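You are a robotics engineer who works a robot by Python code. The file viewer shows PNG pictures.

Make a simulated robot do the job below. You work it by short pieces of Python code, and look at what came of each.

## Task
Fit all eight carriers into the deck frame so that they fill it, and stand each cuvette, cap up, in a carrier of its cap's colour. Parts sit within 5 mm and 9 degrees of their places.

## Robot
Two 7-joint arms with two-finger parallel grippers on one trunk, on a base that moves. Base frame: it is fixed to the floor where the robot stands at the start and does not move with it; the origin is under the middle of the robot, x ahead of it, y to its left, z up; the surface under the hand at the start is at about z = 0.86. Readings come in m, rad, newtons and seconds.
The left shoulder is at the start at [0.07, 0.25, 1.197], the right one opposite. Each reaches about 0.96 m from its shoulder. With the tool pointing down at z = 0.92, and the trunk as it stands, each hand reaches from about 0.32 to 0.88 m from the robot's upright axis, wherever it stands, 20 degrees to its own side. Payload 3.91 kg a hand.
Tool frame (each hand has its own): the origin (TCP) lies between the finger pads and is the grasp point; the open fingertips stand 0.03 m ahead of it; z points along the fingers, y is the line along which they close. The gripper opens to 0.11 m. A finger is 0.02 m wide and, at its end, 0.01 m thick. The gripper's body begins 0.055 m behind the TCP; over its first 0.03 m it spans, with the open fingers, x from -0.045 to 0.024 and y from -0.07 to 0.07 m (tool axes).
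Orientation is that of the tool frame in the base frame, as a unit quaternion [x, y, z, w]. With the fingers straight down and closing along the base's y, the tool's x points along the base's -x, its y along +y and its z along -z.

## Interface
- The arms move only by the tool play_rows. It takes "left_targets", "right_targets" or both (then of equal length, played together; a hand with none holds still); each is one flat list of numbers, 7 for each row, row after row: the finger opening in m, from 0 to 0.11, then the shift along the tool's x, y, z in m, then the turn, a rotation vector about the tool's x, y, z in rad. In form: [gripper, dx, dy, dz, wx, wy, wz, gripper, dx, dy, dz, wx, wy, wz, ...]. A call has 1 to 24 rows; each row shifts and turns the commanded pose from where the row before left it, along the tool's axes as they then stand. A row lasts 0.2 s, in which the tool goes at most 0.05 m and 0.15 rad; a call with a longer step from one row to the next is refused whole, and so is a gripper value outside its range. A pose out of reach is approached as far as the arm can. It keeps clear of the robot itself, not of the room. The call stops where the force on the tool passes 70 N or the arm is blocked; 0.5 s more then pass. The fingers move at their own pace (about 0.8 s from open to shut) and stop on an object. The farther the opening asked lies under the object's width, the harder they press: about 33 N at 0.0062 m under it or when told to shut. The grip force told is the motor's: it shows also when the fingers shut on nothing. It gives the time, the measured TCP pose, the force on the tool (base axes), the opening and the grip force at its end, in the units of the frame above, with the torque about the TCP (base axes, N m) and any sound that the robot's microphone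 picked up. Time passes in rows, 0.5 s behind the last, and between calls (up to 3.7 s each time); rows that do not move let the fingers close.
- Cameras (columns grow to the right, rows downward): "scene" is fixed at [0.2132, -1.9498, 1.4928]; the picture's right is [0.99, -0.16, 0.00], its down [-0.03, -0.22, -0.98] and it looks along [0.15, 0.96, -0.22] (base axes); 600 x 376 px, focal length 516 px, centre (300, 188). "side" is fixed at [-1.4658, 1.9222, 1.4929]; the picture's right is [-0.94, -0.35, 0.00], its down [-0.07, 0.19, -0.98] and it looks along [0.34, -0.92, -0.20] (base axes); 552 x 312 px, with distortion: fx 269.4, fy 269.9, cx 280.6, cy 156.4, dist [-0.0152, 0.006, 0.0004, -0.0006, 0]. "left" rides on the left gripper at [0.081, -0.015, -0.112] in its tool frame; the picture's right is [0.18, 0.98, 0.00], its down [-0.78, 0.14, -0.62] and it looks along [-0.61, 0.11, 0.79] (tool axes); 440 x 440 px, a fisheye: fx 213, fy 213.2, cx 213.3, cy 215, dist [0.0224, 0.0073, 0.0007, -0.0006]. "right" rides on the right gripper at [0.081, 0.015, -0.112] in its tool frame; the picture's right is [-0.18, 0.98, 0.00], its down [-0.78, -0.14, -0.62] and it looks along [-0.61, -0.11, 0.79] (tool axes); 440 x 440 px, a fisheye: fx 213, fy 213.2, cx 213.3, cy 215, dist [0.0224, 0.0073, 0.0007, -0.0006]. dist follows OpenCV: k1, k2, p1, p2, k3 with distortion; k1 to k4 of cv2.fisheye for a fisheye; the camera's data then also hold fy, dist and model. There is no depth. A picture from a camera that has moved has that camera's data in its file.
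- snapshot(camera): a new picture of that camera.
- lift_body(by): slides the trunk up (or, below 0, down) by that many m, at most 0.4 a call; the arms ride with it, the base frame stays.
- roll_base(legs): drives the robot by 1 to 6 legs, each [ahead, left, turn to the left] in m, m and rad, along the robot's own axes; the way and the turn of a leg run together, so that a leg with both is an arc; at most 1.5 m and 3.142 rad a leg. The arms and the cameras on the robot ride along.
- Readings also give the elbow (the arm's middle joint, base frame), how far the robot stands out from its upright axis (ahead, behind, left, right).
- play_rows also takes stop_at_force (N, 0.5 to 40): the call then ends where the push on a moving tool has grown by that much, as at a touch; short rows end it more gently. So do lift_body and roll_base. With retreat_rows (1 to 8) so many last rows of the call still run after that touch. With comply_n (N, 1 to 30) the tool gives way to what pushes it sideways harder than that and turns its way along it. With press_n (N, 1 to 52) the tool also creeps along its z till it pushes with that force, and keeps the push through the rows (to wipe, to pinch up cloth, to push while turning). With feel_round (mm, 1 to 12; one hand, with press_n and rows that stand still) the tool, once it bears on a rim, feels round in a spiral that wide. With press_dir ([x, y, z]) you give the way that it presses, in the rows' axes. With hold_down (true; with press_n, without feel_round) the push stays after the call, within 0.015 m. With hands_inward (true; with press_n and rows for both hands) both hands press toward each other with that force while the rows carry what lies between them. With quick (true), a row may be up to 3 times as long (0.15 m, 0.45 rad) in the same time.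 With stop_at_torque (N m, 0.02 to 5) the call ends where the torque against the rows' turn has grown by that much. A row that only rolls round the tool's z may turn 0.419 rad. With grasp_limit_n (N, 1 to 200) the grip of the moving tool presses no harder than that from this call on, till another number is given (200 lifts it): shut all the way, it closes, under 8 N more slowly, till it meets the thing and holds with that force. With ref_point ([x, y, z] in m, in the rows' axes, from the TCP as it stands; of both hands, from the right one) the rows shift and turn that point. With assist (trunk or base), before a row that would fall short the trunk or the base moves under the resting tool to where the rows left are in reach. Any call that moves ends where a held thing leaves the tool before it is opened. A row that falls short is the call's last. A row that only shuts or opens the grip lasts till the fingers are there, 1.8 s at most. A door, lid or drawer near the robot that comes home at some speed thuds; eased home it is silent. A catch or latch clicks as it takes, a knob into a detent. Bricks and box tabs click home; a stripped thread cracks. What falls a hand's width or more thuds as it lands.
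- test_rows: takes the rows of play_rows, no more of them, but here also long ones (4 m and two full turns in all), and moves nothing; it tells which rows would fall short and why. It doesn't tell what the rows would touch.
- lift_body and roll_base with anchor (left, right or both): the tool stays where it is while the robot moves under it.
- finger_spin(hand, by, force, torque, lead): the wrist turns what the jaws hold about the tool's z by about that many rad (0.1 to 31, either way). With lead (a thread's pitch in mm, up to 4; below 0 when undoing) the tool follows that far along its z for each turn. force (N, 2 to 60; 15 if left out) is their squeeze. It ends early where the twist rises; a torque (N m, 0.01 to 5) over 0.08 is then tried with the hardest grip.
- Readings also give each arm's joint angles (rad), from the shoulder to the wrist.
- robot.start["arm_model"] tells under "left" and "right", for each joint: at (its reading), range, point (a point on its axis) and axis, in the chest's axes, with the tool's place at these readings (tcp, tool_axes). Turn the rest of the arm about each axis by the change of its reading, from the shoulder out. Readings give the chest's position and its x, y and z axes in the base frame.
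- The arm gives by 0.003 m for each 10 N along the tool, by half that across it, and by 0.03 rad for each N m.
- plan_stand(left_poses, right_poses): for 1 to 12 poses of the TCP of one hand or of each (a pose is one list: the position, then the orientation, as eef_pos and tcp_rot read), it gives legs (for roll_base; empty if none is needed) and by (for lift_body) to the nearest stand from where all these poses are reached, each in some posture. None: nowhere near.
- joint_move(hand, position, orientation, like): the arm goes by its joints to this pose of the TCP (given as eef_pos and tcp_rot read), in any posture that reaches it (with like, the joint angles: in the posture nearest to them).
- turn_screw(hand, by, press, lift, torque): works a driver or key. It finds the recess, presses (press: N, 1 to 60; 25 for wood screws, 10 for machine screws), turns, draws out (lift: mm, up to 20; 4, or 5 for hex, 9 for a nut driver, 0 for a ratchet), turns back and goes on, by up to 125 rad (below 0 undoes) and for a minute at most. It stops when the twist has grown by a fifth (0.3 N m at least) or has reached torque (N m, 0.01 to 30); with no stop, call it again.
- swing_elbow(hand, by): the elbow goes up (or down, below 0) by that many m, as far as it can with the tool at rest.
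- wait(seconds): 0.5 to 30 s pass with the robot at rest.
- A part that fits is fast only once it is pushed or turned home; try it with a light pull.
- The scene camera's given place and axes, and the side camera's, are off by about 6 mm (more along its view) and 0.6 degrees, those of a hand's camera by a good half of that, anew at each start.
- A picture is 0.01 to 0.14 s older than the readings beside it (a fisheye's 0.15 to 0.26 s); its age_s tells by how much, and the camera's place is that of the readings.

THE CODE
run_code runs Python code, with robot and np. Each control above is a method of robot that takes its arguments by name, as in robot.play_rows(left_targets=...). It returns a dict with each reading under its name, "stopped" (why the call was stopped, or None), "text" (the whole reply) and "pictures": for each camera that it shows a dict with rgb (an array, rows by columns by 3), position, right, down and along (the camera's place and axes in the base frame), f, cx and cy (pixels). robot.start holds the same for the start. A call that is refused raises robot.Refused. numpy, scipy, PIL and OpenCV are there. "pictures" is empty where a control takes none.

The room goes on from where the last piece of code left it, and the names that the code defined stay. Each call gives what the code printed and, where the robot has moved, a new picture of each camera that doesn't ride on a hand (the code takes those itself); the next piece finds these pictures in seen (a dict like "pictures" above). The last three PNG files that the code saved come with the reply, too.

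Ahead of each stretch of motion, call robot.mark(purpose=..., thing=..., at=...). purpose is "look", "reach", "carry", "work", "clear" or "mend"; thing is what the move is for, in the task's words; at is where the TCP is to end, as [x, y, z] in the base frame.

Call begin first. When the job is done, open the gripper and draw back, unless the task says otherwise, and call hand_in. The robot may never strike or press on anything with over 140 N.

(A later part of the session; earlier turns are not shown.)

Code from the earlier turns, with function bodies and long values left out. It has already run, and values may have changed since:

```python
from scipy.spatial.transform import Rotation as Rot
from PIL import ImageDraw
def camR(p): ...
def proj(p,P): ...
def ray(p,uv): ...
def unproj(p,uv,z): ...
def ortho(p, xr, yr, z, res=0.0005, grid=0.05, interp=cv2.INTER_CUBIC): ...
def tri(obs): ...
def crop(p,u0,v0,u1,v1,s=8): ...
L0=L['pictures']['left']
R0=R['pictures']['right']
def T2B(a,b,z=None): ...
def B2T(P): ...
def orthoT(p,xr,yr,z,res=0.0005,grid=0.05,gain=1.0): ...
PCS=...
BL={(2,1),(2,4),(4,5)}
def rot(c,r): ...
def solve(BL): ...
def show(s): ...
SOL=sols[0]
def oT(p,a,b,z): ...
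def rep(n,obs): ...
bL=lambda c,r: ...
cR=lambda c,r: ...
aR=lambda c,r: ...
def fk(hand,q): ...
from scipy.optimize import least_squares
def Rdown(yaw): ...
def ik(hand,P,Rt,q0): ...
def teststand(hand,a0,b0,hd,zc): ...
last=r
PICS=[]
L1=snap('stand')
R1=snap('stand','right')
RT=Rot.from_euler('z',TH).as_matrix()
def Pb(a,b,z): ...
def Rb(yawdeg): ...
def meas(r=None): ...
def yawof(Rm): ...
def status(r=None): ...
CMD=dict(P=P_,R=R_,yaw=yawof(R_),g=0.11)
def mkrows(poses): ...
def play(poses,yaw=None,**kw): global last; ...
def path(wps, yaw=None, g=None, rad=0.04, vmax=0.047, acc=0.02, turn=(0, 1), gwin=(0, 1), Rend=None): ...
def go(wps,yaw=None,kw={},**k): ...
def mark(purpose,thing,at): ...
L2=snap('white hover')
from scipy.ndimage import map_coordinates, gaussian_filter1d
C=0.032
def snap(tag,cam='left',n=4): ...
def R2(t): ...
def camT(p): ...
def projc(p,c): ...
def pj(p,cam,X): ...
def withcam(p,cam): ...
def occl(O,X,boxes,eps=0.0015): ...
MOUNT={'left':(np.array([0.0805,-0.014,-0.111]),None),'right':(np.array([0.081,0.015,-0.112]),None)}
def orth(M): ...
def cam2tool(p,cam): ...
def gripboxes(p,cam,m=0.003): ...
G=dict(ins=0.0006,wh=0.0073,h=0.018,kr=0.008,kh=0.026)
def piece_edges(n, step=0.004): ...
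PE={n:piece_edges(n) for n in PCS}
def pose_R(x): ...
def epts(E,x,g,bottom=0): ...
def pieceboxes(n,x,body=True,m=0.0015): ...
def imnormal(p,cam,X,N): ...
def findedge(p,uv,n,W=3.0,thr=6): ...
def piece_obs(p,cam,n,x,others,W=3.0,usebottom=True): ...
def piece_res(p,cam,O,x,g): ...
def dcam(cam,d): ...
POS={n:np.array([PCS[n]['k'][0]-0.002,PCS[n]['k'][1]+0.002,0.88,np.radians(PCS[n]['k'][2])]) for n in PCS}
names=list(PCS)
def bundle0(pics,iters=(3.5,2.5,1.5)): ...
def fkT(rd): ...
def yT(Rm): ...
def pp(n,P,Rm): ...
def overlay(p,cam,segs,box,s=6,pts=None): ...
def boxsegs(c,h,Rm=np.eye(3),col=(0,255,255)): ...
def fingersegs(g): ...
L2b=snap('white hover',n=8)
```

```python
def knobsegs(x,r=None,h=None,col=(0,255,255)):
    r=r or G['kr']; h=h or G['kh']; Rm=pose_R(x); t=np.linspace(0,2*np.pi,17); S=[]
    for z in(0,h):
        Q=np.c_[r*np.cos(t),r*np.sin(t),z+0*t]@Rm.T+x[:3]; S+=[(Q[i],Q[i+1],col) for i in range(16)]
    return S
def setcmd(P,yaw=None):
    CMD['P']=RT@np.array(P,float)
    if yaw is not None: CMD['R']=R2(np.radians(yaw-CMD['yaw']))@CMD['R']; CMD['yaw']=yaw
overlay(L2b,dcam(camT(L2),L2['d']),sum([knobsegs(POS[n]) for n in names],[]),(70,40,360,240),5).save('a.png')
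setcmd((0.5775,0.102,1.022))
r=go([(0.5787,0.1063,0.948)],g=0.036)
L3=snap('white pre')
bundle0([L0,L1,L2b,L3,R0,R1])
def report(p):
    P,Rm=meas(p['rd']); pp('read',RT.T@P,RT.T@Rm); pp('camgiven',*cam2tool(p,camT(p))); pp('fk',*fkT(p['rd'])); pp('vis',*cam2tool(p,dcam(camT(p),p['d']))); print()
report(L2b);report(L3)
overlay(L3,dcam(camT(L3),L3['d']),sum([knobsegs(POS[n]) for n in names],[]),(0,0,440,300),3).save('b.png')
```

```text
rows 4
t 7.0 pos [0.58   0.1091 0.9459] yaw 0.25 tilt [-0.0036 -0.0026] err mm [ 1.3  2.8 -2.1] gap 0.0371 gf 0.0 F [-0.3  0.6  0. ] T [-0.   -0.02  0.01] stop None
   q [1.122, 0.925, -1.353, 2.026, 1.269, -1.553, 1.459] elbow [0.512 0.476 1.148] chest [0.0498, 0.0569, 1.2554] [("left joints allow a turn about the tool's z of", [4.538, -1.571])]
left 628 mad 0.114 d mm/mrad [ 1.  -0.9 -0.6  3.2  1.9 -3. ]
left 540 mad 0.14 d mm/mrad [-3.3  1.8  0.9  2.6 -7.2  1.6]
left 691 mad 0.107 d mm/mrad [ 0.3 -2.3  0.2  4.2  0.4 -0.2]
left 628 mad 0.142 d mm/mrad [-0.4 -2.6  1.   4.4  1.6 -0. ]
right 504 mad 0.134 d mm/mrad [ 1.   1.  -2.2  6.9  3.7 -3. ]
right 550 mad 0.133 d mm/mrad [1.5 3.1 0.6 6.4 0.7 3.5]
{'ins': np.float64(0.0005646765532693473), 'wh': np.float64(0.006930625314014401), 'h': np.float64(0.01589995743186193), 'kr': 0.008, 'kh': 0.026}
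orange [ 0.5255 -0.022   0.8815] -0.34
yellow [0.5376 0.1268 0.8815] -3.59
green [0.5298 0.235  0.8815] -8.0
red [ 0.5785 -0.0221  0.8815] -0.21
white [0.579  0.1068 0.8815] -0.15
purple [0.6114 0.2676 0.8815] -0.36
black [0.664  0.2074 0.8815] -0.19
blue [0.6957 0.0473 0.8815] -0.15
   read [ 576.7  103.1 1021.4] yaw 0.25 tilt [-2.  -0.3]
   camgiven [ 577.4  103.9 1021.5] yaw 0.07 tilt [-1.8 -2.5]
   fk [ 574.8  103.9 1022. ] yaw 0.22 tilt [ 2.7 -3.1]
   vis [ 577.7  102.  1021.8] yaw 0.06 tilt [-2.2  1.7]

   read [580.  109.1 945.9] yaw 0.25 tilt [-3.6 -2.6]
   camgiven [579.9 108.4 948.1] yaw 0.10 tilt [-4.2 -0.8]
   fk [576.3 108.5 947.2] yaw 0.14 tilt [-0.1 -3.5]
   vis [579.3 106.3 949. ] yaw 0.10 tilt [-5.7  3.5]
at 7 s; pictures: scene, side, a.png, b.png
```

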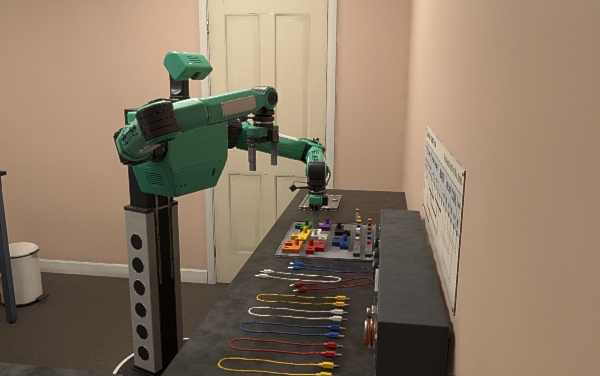

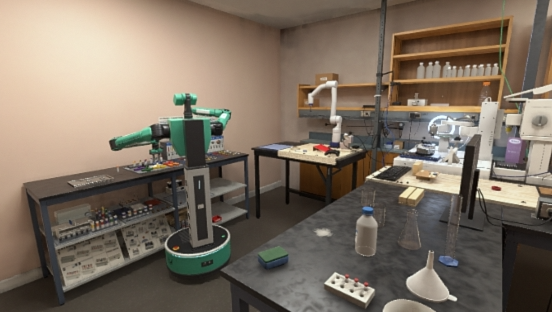

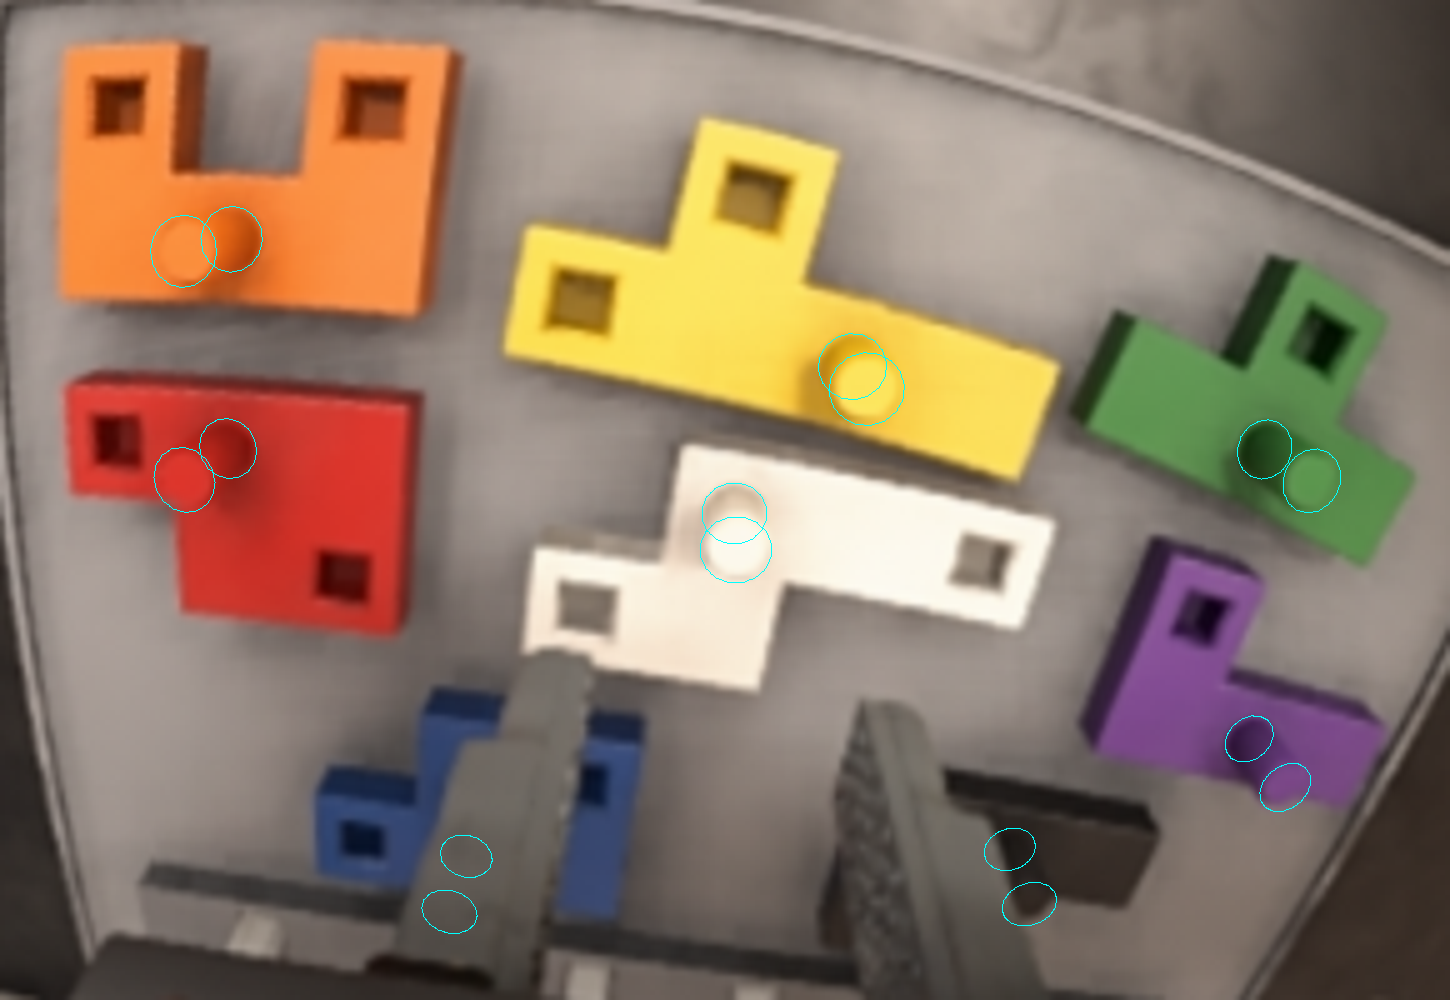

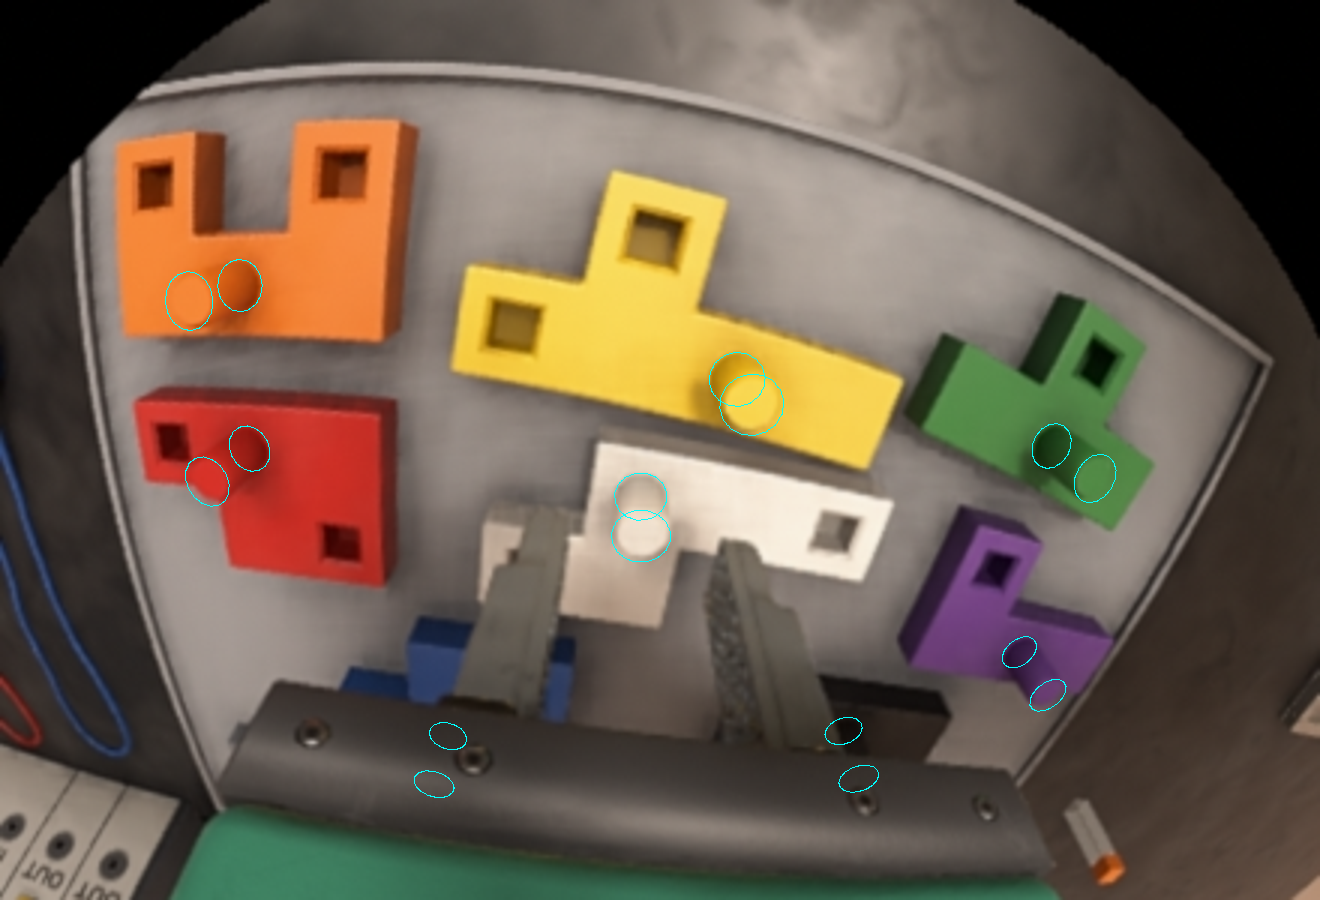

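```python
def grasp(at,yaw=None,g=0.0,**kw):
    ps=path([at],yaw=yaw); ps.append((ps[-1][0],ps[-1][1],g)); return play(ps,yaw=yaw,**kw)
setcmd((0.5793,0.1063,0.9485))
r=grasp((0.579,0.1068,0.9160))
L4=snap('white held')
def locate(p,fixed,free=(),Ws=(3.5,2,1.5),extra=None,d0=None,free6=False,others=[],pri=(.002,.004),verbose=True):
    # camera pose from fixed pieces (+extra), and the poses of the free pieces
    c0=camT(p); dp=np.zeros(6) if d0 is None else d0; d=dp.copy(); X={n:POS[n].copy() for n in free}
    idx=[0,1,3]
    if free6:
        X={n:np.r_[x,0,0][:6] for n,x in X.items()}; idx=[0,1,2,3,4,5]
    for W in Ws:
        cam=dcam(c0,d); al={n:POS[n] for n in fixed}; al.update(X); obs={}
        for n in al:
            O=piece_obs(p,cam,n,al[n],sum([pieceboxes(m,al[m]) for m in al if m!=n],[])+others,W)
            if len(O)>3: obs[n]=O
        ex=extra(p,cam,W,sum([pieceboxes(m,al[m]) for m in al],[])+others) if extra else None
        def un(v):
            Y={}
            for i,n in enumerate(free): Y[n]=X[n].copy(); Y[n][idx]=v[6+len(idx)*i:6+len(idx)*(i+1)]
            return Y
        def raw(v):
            cam=dcam(c0,v[:6]); a=dict(al); a.update(un(v))
            return np.concatenate([piece_res(p,cam,O,a[n],G) for n,O in obs.items()]+([ex(cam)] if ex else []))
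        def f(v):
            e=raw(v)/0.3; return np.r_[np.sign(e)*np.sqrt(np.log1p(e**2)),(v[:6]-dp)/np.array([pri[0]]*3+[pri[1]]*3)]
        r=least_squares(f,np.concatenate([d]+[X[n][idx] for n in free]),x_scale=1e-3); d=r.x[:6]; X=un(r.x)
    p['d']=d; p['obs']=obs; e=raw(r.x)
    if verbose: print('fit',len(e),'mad %.3f'%np.median(np.abs(e)),'d',np.round(d*1000,1),{n:len(O) for n,O in obs.items()})
    return dcam(c0,d),X
def px(n,x): print('  ',n,np.round(x[:3]*1000,2),'yaw %.2f'%np.degrees(x[3]),np.round(x[4:]*1000,1))
cam,X=locate(L4,[n for n in names if n!='white'],['white'],d0=L3['d']); report(L4); px('before',POS['white']); px('after',X['white'])
crop(L4,0,0,440,300,3).save('b.png')
```

```text
t 8.4 pos [0.5785 0.1084 0.915 ] yaw 0.25 tilt [0. 0.] err mm [-0.5  1.6 -1. ] gap 0.0149 gf 32.6 F [-0.3 -0.5  4.5] T [ 0.04 -0.12  0.01] stop None
   q [1.087, 0.915, -1.395, 2.0, 1.215, -1.497, 1.457] elbow [0.512 0.476 1.14 ] chest [0.0498, 0.0587, 1.256] [("left joints allow a turn about the tool's z of", [4.538, -1.571])]
fit 590 mad 0.172 d [ 0.8 -2.5  0.9  5.9  2.7 -0.9] {'orange': 82, 'yellow': 118, 'green': 94, 'red': 116, 'purple': 100, 'white': 80}
   read [578.5 108.4 915. ] yaw 0.25 tilt [0. 0.]
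   camgiven [576.4 108.  915.6] yaw 0.13 tilt [-0.  -2.3]
   fk [574.4 110.  915.7] yaw 0.13 tilt [ 3.8 -1.9]
   vis [577.  106.1 916.3] yaw 0.07 tilt [-2.7  3.6]

   before [578.97 106.83 881.48] yaw -0.15 []
   after [579.05 106.83 881.48] yaw -0.48 []
at 8 s; pictures: scene, side, b.png
```

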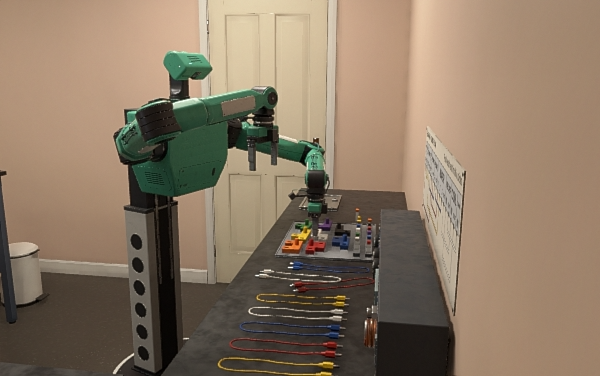

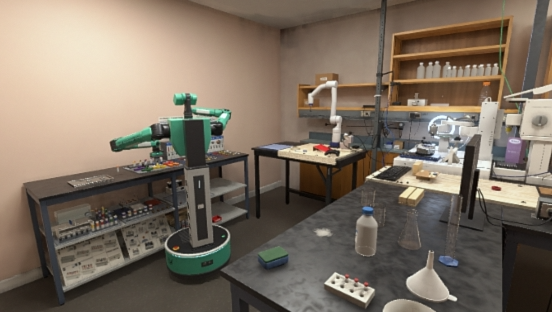

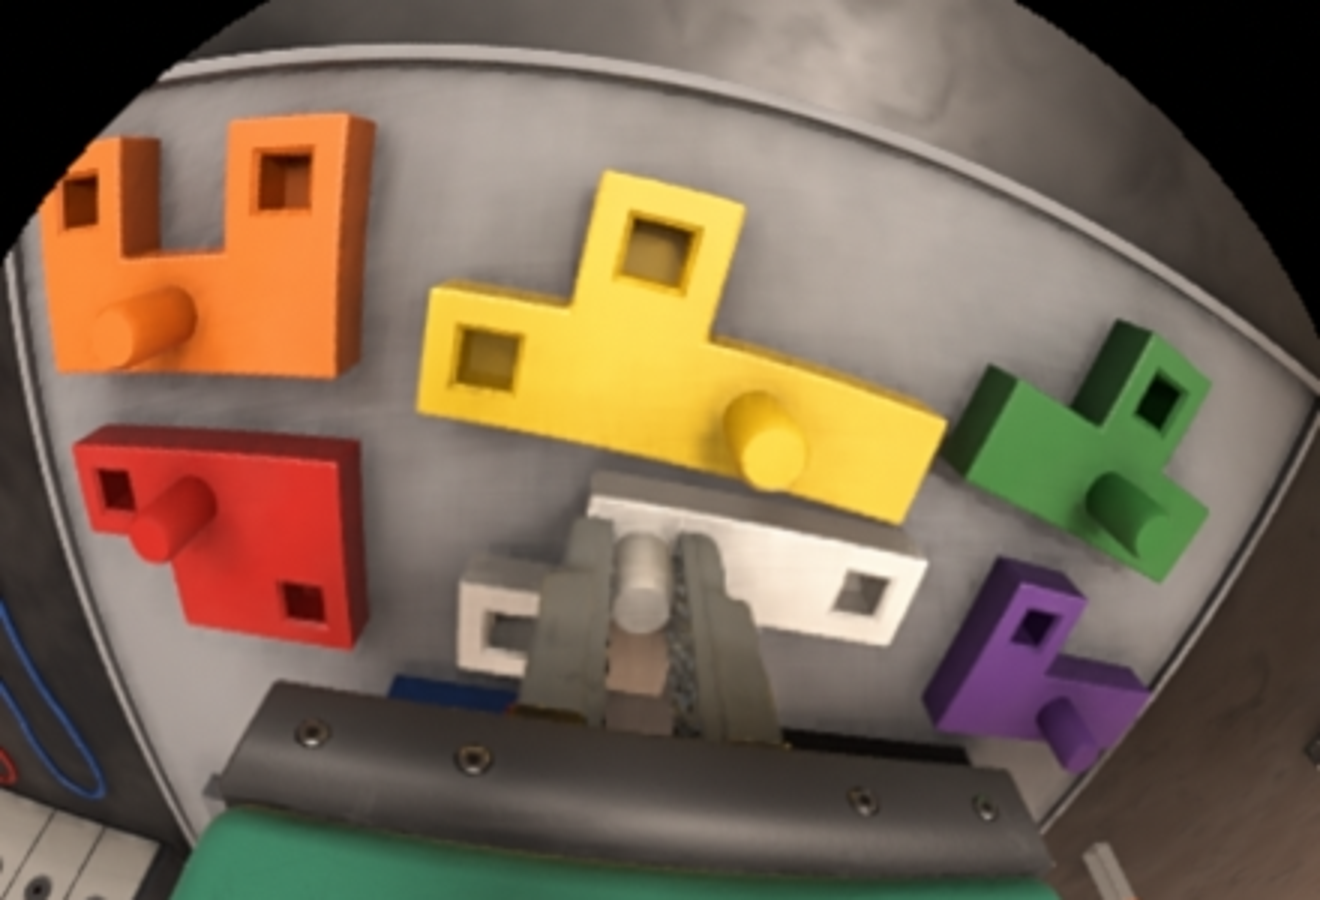

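```python
POS['white']=X['white']
def inhand(cam,x): return cam[1].T@(x[:3]-cam[0]),cam[1].T@pose_R(x)
HELD=inhand(cam,POS['white'])
mark('carry','white carrier',(0.5755,0.703,0.915))
setcmd((0.578,0.1065,0.916))
r=go([(0.578,0.1065,1.0),(0.5745,0.703,1.0),(0.5745,0.703,0.975)],rad=[(0.055,0.1),(0.1,0.025)])
L5=snap('white over frame'); L5['d']=L4['d'].copy(); report(L5)
crop(L5,0,0,440,300,3).save('b.png')
orthoT(withcam(L5,dcam(camT(L5),L5['d'])),(0.42,0.68),(0.51,0.86),0.876,res=0.00025).save('a.png')
```

```text
rows 17
t 12.9 pos [0.5742 0.7036 0.9713] yaw 0.25 tilt [-0.004  -0.0006] err mm [-0.3  0.6 -3.7] gap 0.0149 gf 33.0 F [ 0.2 -0.5  0.1] T [-0.04 -0.    0.05] stop None
   q [1.072, 1.913, -1.532, 1.529, 1.768, -1.148, -0.038] elbow [0.233 0.671 1.311] chest [0.0503, 0.0595, 1.2556] [("left joints allow a turn about the tool's z of", [2.967, -2.967])]
   read [574.2 703.6 971.3] yaw 0.25 tilt [-4.  -0.6]
   camgiven [574.  704.6 972.6] yaw 0.19 tilt [-4.9 -2.5]
   fk [572.1 704.7 973.4] yaw 0.14 tilt [ 2.1 -2.5]
   vis [574.5 702.7 973.3] yaw 0.14 tilt [-7.6  3.4]
at 13 s; pictures: scene, side, b.png, a.png
```

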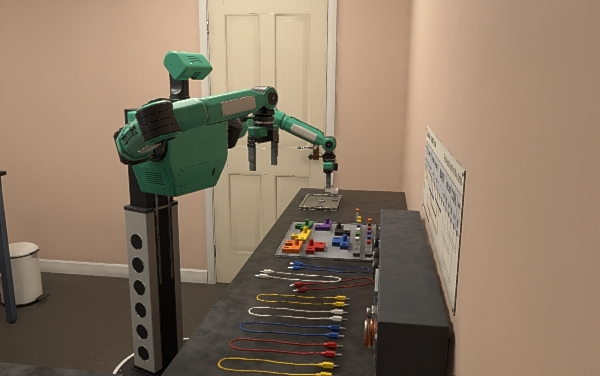

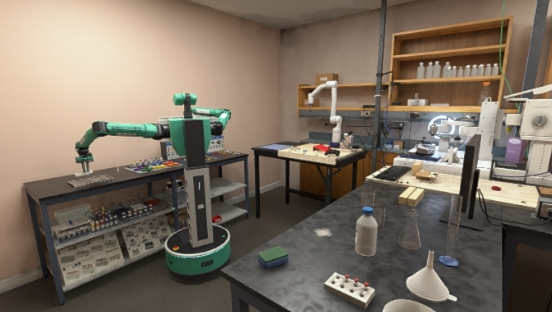

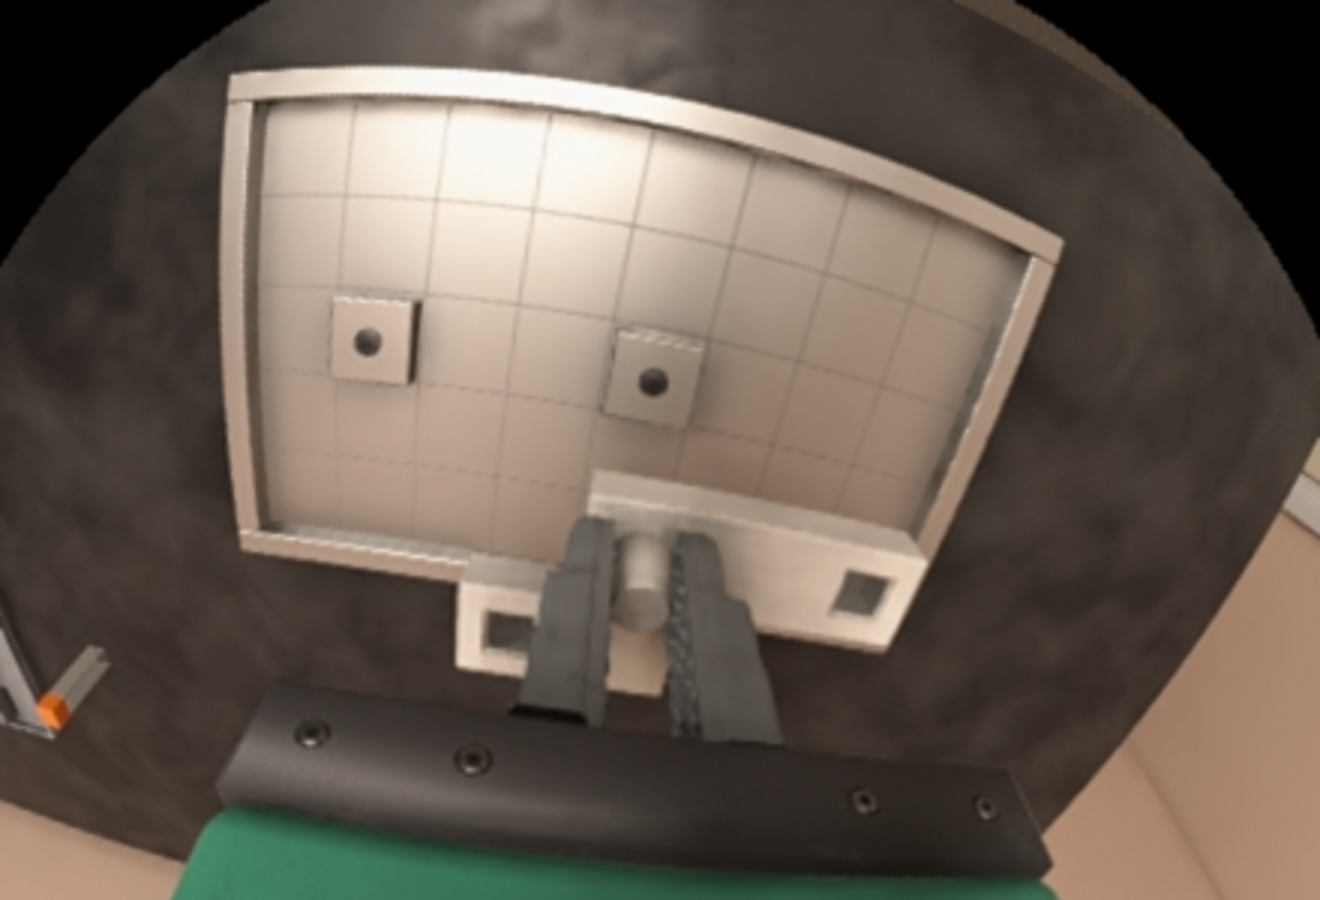

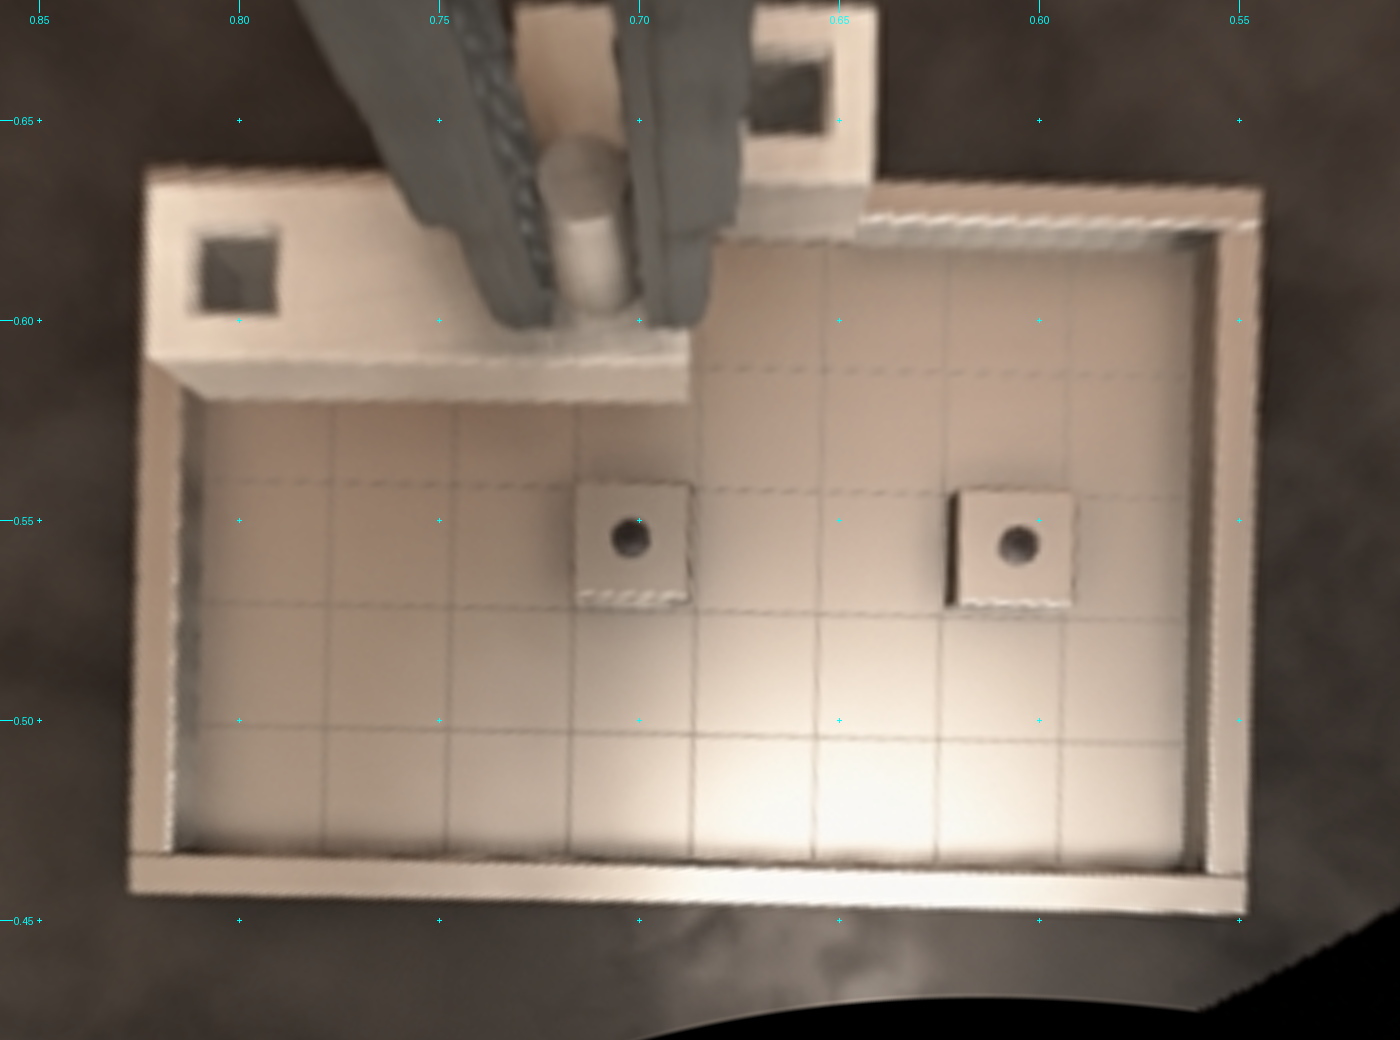

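```python
FR=dict(x=np.array([0.5455,0.686,0.8645,np.radians(-1.2)]),top=0.012,out=0.0112)  # x: centre of floor
def frame_edges():
    E=[]
    for s in(-1,1):
        for t in np.arange(-0.132,0.1321,0.004): E.append([s*0.08,t,s,0,0])
        for t in np.arange(-0.084,0.0841,0.004): E.append([t,s*0.128,0,s,0])
    for i in range(1,5):
        for j in range(8):
            if (i,j) in BL or (i-1,j) in BL: continue
            for t in np.arange(-0.012,0.0121,0.003): E.append([(i-2.5)*C,(j-3.5)*C+t,1,0,1])
    for j in range(1,8):
        for i in range(5):
            if (i,j) in BL or (i,j-1) in BL: continue
            for t in np.arange(-0.012,0.0121,0.003): E.append([(i-2)*C+t,(j-4)*C,0,1,1])
    return np.array(E)
FE=frame_edges()
def fpts(E,F):
    o=(E[:,4]==0); Rm=R2(F['x'][3])
    return np.c_[E[:,:2]+E[:,2:4]*(F['out']*o)[:,None],F['top']*o]@Rm.T+F['x'][:3],np.c_[E[:,2:4],0*o]@Rm.T
def cellP(i,j,z=0): return FR['x'][:3]+R2(FR['x'][3])@np.array([(i-2)*C,(j-3.5)*C,z])
def frameboxes(m=0.001):
    Rm=R2(FR['x'][3]); t=FR['top']/2
    B=[(cellP(i,j,t),np.array([C/2+m,C/2+m,t]),Rm) for i,j in BL]
    for s in(-1,1):
        B.append((FR['x'][:3]+Rm@np.array([s*0.086,0,t]),np.array([0.005+m,0.139,t]),Rm)); B.append((FR['x'][:3]+Rm@np.array([0,s*0.134,t]),np.array([0.091,0.005+m,t]),Rm))
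    return B
def findline(p,uv,n,W=3.0,thr=1.5):
    findedge(p,uv[:1],n[:1])
    s=np.arange(-W-2.5,W+2.51,0.125); t=np.c_[-n[:,1],n[:,0]]; prof=0
    for o in(-2,-1,0,1,2):
        q=uv[:,None]+n[:,None]*s[None,:,None]+t[:,None]*o
        prof=prof+map_coordinates(p['sp'][1]+p['sp'][0]+p['sp'][2],[q[...,1],q[...,0]],order=3,prefilter=False,mode='mirror')/15
    prof=prof-prof.mean(1,keepdims=True)
    g=gaussian_filter1d(prof,6,axis=1,order=2,mode='nearest')*64
    pk=np.zeros_like(g,bool); pk[:,1:-1]=(g[:,1:-1]>=g[:,:-2])&(g[:,1:-1]>g[:,2:])
    sc=g*pk*(np.abs(s)<=W); k=np.clip(sc.argmax(1),1,len(s)-2); i=np.arange(len(uv))
    ok=(sc[i,k]>thr)&(np.hypot(uv[:,0]-p['cx'],uv[:,1]-p['cy'])<228)&(uv.min(1)>4)&(uv.max(1)<435)
    return uv+n*s[k][:,None],ok,g[i,k]
def frame_obs(p,cam,W,boxes):
    X,N=fpts(FE,FR); uv,n=imnormal(p,cam,X,N); boxes=boxes+gripboxes(p,cam); o=FE[:,4]==0
    m1,ok1,_=findedge(p,uv,n,W); m2,ok2,_=findline(p,uv,n,W)
    ok1&=(((cam[0]-X)*N).sum(1)<0.003); ok2&=~occl(cam[0],X,frameboxes()+[(c,h+0.003,Rm) for c,h,Rm in boxes])
    ok=np.where(o,ok1,ok2)&~occl(cam[0],X,[(c,h+0.002,Rm) for c,h,Rm in boxes])
    return np.c_[FE,np.zeros(len(FE)),np.where(o[:,None],m1,m2),n][ok]
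def frame_res(p,cam,O,F): return ((pj(p,cam,fpts(O[:,:5],F)[0])-O[:,6:8])*O[:,8:10]).sum(1)
def frame_extra(p,cam,W,boxes):
    O=frame_obs(p,cam,W,boxes); p['fobs']=O; return lambda cam: frame_res(p,cam,O,FR)
def heldpose(cam,H):
    P=cam[0]+cam[1]@H[0]; Rm=cam[1]@H[1]; z=Rm[:,2]; tv=np.cross([0,0,1.],z); Ry=Rot.from_rotvec(tv).as_matrix().T@Rm
    return np.r_[P,np.arctan2(Ry[1,0],Ry[0,0]),tv[:2]]
p=L5; dp=(L3['d']+L4['d']+L2b['d'])/3; d=dp.copy()
for W in(4,2.5,1.5):
    cam=dcam(camT(p),d); O=frame_obs(p,cam,W,pieceboxes('white',heldpose(cam,HELD)))
    def f(v):
        e=frame_res(p,dcam(camT(p),v[:6]),O,dict(x=v[6:10],top=v[10],out=v[11]))/0.3
        return np.r_[np.sign(e)*np.sqrt(np.log1p(e**2)),(v[:6]-dp)/np.array([.001]*3+[.004,.004,.001])]
    r=least_squares(f,np.r_[d,FR['x'],FR['top'],FR['out']],x_scale=1e-3); v=r.x; d=v[:6]; FR.update(x=v[6:10],top=v[10],out=v[11])
p['d']=d; cam=dcam(camT(p),d); e=frame_res(p,cam,O,FR)
print(len(O),(O[:,4]==1).sum(),np.median(np.abs(e)),np.round(d*1000,1),FR,np.degrees(FR['x'][3]))
report(p); POS['white']=heldpose(cam,HELD); px('pred',POS['white'])
cam,X=locate(p,[],['white'],extra=frame_extra,d0=d,free6=True); px('fit6',X['white'])
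cam,X=locate(p,[],['white'],extra=frame_extra,d0=d); px('fit3',X['white'])
def target(n):
    o,r=SOL[n]; return np.r_[cellP(*o,G['h']),FR['x'][3]+r*np.pi/2]
px('target',target('white'))
def piecesegs(n,x,col=(0,255,255),bottom=True):
    cs=set(PCS[n]['c']); S=[]; Rm=pose_R(x)
    for (i,j) in cs:
        for d in((1,0),(-1,0),(0,1),(0,-1)):
            t=np.array([-d[1],d[0],0]); dd=np.array([*d,0]); c=np.array([i*C,j*C,0])
            if (i+d[0],j+d[1]) not in cs:
                for z in ((0,-G['h']) if bottom else (0,)):
                    m=c+dd*(C/2-G['ins'])+[0,0,z]; S.append((x[:3]+Rm@(m-t*0.0154),x[:3]+Rm@(m+t*0.0154),col))
            if (i,j) in PCS[n]['w']: S.append((x[:3]+Rm@(c+(dd-t)*G['wh']),x[:3]+Rm@(c+(dd+t)*G['wh']),col))
    return S
overlay(p,cam,piecesegs('white',X['white']),(60,10,370,250),5,pts=np.vstack([p['fobs'][:,6:8],p['obs']['white'][:,6:8]])).save('a.png')
```

```text
599 431 0.1233811419870344 [ 0.2 -2.5  0.7  2.5  0.2 -0.4] {'x': array([ 0.54445253,  0.68509566,  0.86655982, -0.01874657]), 'top': np.float64(0.012234159135282327), 'out': np.float64(0.009620118061931226)} -1.0740990768665062
   read [574.2 703.6 971.3] yaw 0.25 tilt [-4.  -0.6]
   camgiven [574.  704.6 972.6] yaw 0.19 tilt [-4.9 -2.5]
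   fk [572.1 704.7 973.4] yaw 0.14 tilt [ 2.1 -2.5]
   vis [574.2 702.4 973.3] yaw 0.17 tilt [-5.1  0. ]

   pred [576.23 703.01 938.46] yaw -0.38 [-3.6  2.4]
fit 690 mad 0.123 d [ 0.2 -2.5  0.7  2.5  0.2 -0.4] {'white': 91}
   fit6 [575.63 702.39 939.09] yaw -0.24 [ 4.2 -3.7]
fit 689 mad 0.123 d [ 0.5 -2.4  0.7  2.   1.2 -0.4] {'white': 91}
   fit3 [576.01 702.52 938.46] yaw -0.43 [-3.6  2.4]
   target [576.75 700.49 882.46] yaw -1.07 []
at 13 s; pictures: a.png
```

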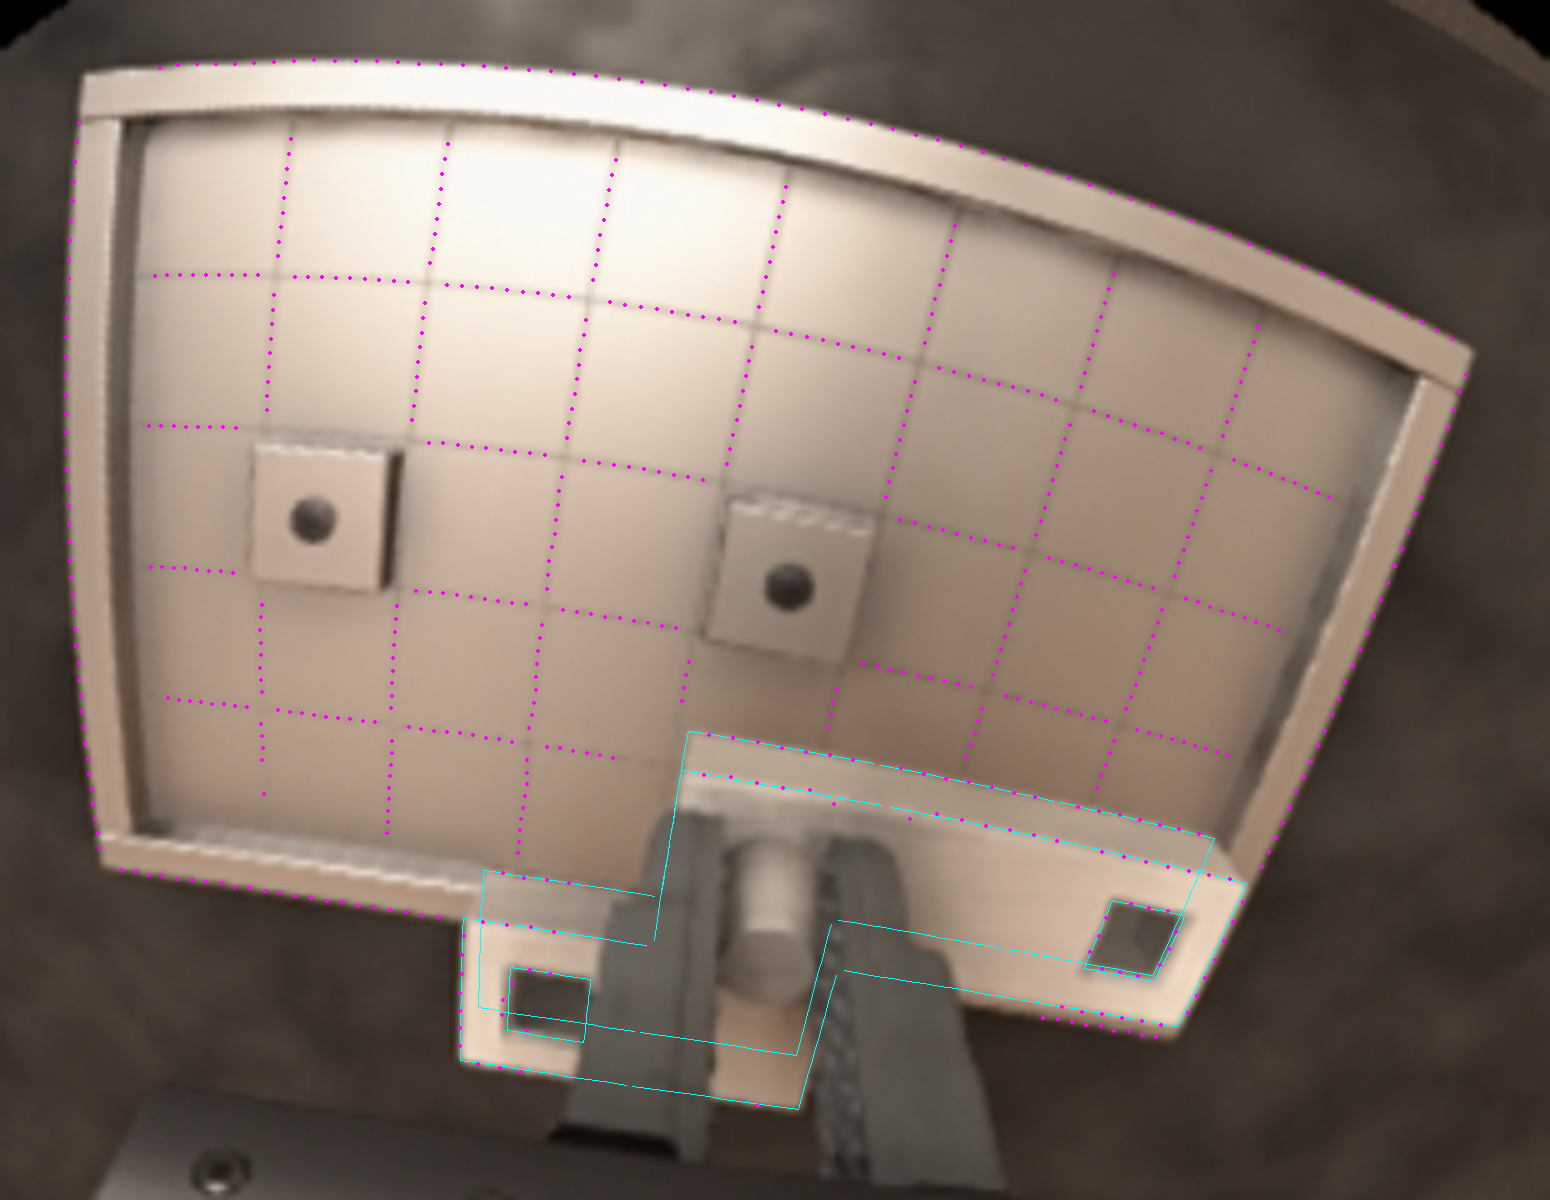

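```python
def rel(dP,dyaw=0): return B2T(CMD['P'])+np.array(dP),CMD['yaw']+dyaw
def wrap(a): return (a+np.pi)%(2*np.pi)-np.pi
def toward(n,x,dz):
    t=target(n); return rel(t[:3]+[0,0,dz]-x[:3],np.degrees(wrap(t[3]-x[3])))
POS['white']=X['white']; HELD=inhand(cam,POS['white']); DD=L5['d'].copy()
at,yw=toward('white',POS['white'],0.017); print(at,yw)
r=go([at],yaw=yw)
PLACED=[]
def lookheld(n,tag='',free6=False):
    global HELD
    p=snap(n+tag); POS[n]=heldpose(dcam(camT(p),DD),HELD)
    cam,_=locate(p,PLACED,[],extra=frame_extra,d0=DD,others=pieceboxes(n,POS[n]),Ws=(4,2.5,1.5))
    POS[n]=heldpose(cam,HELD); px('pred',POS[n])
    _,X6=locate(p,PLACED,[n],extra=frame_extra,d0=p['d'],free6=True,verbose=False,Ws=(2.5,1.5)); px('fit6',X6[n])
    cam,X=locate(p,PLACED,[n],extra=frame_extra,d0=p['d'],Ws=(2.5,1.5),verbose=False); px('fit3',X[n]); POS[n]=X[n]
    t=target(n); print('   off mm',np.round((X[n][:3]-t[:3])*1000,2),'deg %.2f'%np.degrees(wrap(X[n][3]-t[3])),len(p['obs'][n])); report(p)
    return p,cam
p,cam=lookheld('white',' low')
overlay(p,cam,piecesegs('white',target('white'),bottom=False),(40,40,400,260),4).save('a.png')
```

```text
[0.57523502 0.7009695  0.93599657] -0.6479139555825171
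rows 3
t 14.0 pos [0.5756 0.7023 0.9338] yaw -0.33 tilt [ 0.0043 -0.0014] err mm [ 0.3  1.3 -2.2] gap 0.0149 gf 33.3 F [ 0.6  0.3 -1.3] T [ 0.01 -0.01 -0.02] stop None
   q [1.086, 1.869, -1.63, 1.504, 1.768, -1.056, -0.044] elbow [0.249 0.67  1.299] chest [0.0502, 0.0595, 1.2555] [("left joints allow a turn about the tool's z of", [2.967, -2.967])]
fit 573 mad 0.125 d [ 0.4 -4.5  0.7  3.6 -1.8  0.7] {}
   pred [577.65 698.12 899.45] yaw -0.96 [-1.5 -6.8]
   fit6 [577.49 698.34 899.77] yaw -1.06 [ -3.6 -10.8]
   fit3 [577.68 698.34 899.45] yaw -0.98 [-1.5 -6.8]
   off mm [ 0.93 -2.16 16.99] deg 0.09 93
   read [575.6 702.3 933.8] yaw -0.33 tilt [ 4.3 -1.4]
   camgiven [575.1 702.  933.3] yaw -0.41 tilt [ 1.4 -2. ]
   fk [573.1 702.6 933.5] yaw -0.32 tilt [ 7.3 -2.6]
   vis [575.6 698.  934.2] yaw -0.37 tilt [3.1 1.6]
at 14 s; pictures: scene, side, a.png
```

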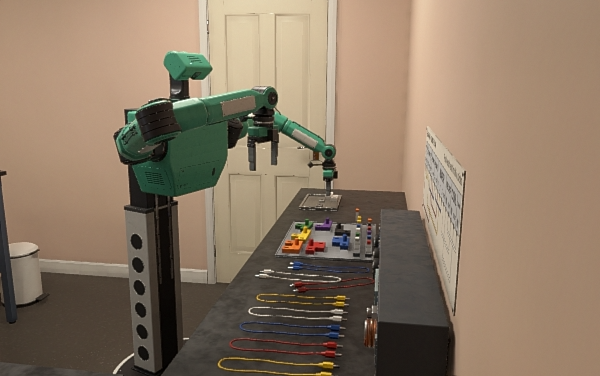

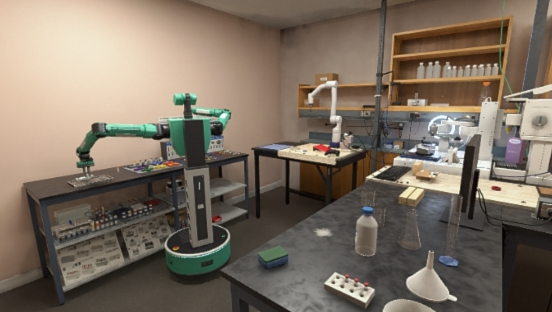

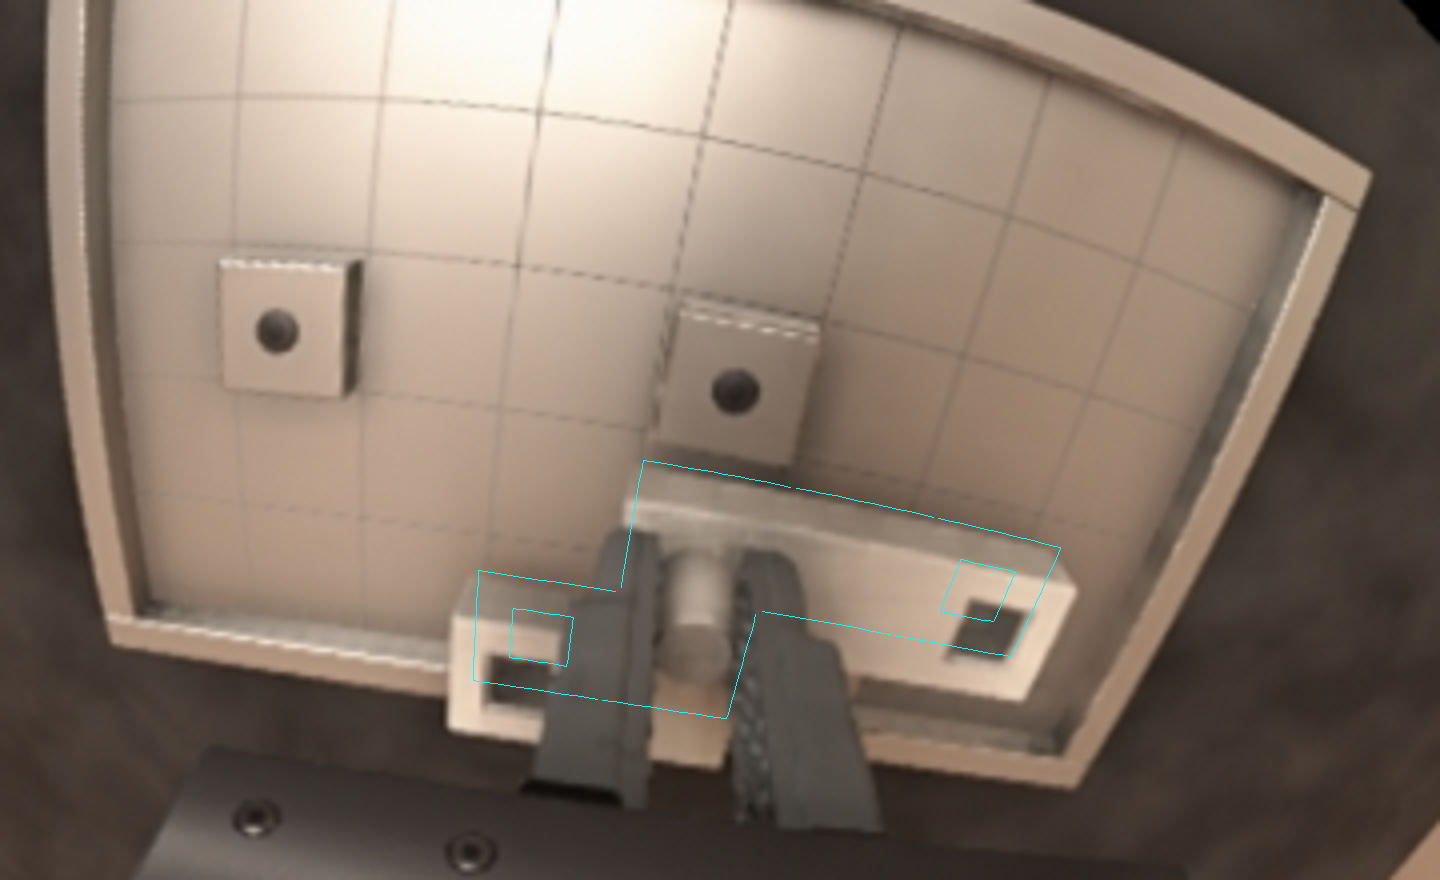

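```python
L6=p
p,cam=lookheld('white',' low again')
print(np.abs(p['rgb'].astype(float)-L6['rgb']).mean())
```

```text
fit 572 mad 0.126 d [ 0.4 -4.5  0.7  3.6 -1.8  0.8] {}
   pred [577.65 698.13 899.44] yaw -0.96 [-1.6 -6.8]
   fit6 [577.49 698.34 899.77] yaw -1.05 [ -3.5 -10.8]
   fit3 [577.68 698.34 899.44] yaw -0.98 [-1.6 -6.8]
   off mm [ 0.94 -2.15 16.98] deg 0.10 93
   read [575.6 702.3 933.8] yaw -0.33 tilt [ 4.3 -1.4]
   camgiven [575.1 702.  933.3] yaw -0.41 tilt [ 1.4 -2. ]
   fk [573.1 702.6 933.5] yaw -0.32 tilt [ 7.3 -2.6]
   vis [575.7 698.  934.2] yaw -0.36 tilt [3.  1.6]

3.047250344352617
at 14 s; pictures: none, as the robot has not moved
```

```python
at,yw=toward('white',POS['white'],0.0142)
r=go([at],yaw=yw,acc=0.004)
p,cam=lookheld('white',' low2')
```

```text
rows 2
t 14.7 pos [0.5745 0.7041 0.9299] yaw -0.80 tilt [ 0.0023 -0.0017] err mm [ 0.2  1.  -3.3] gap 0.0149 gf 32.8 F [ 0.5  1.  -0.7] T [-0.02  0.04 -0.04] stop None
   q [1.084, 1.869, -1.637, 1.497, 1.775, -1.051, -0.063] elbow [0.249 0.67  1.299] chest [0.0504, 0.0595, 1.2555] [("left joints allow a turn about the tool's z of", [2.967, -2.967])]
fit 556 mad 0.121 d [ 0.7 -6.1  1.8  3.8 -1.1  7.9] {}
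   pred [576.75 700.06 897.95] yaw -1.07 [-2.5 -6.4]
   fit6 [576.56 700.27 898.3 ] yaw -1.20 [ -5.  -10.6]
   fit3 [576.77 700.21 897.95] yaw -1.10 [-2.5 -6.4]
   off mm [ 0.02 -0.28 15.49] deg -0.03 90
   read [574.5 704.1 929.9] yaw -0.80 tilt [ 2.3 -1.7]
   camgiven [574.  705.  930.8] yaw -0.93 tilt [ 1.6 -3.2]
   fk [571.3 705.6 931.1] yaw -0.82 tilt [ 4.9 -3.6]
   vis [574.8 700.  932.7] yaw -0.47 tilt [2.7 0.8]
at 15 s; pictures: scene, side
```

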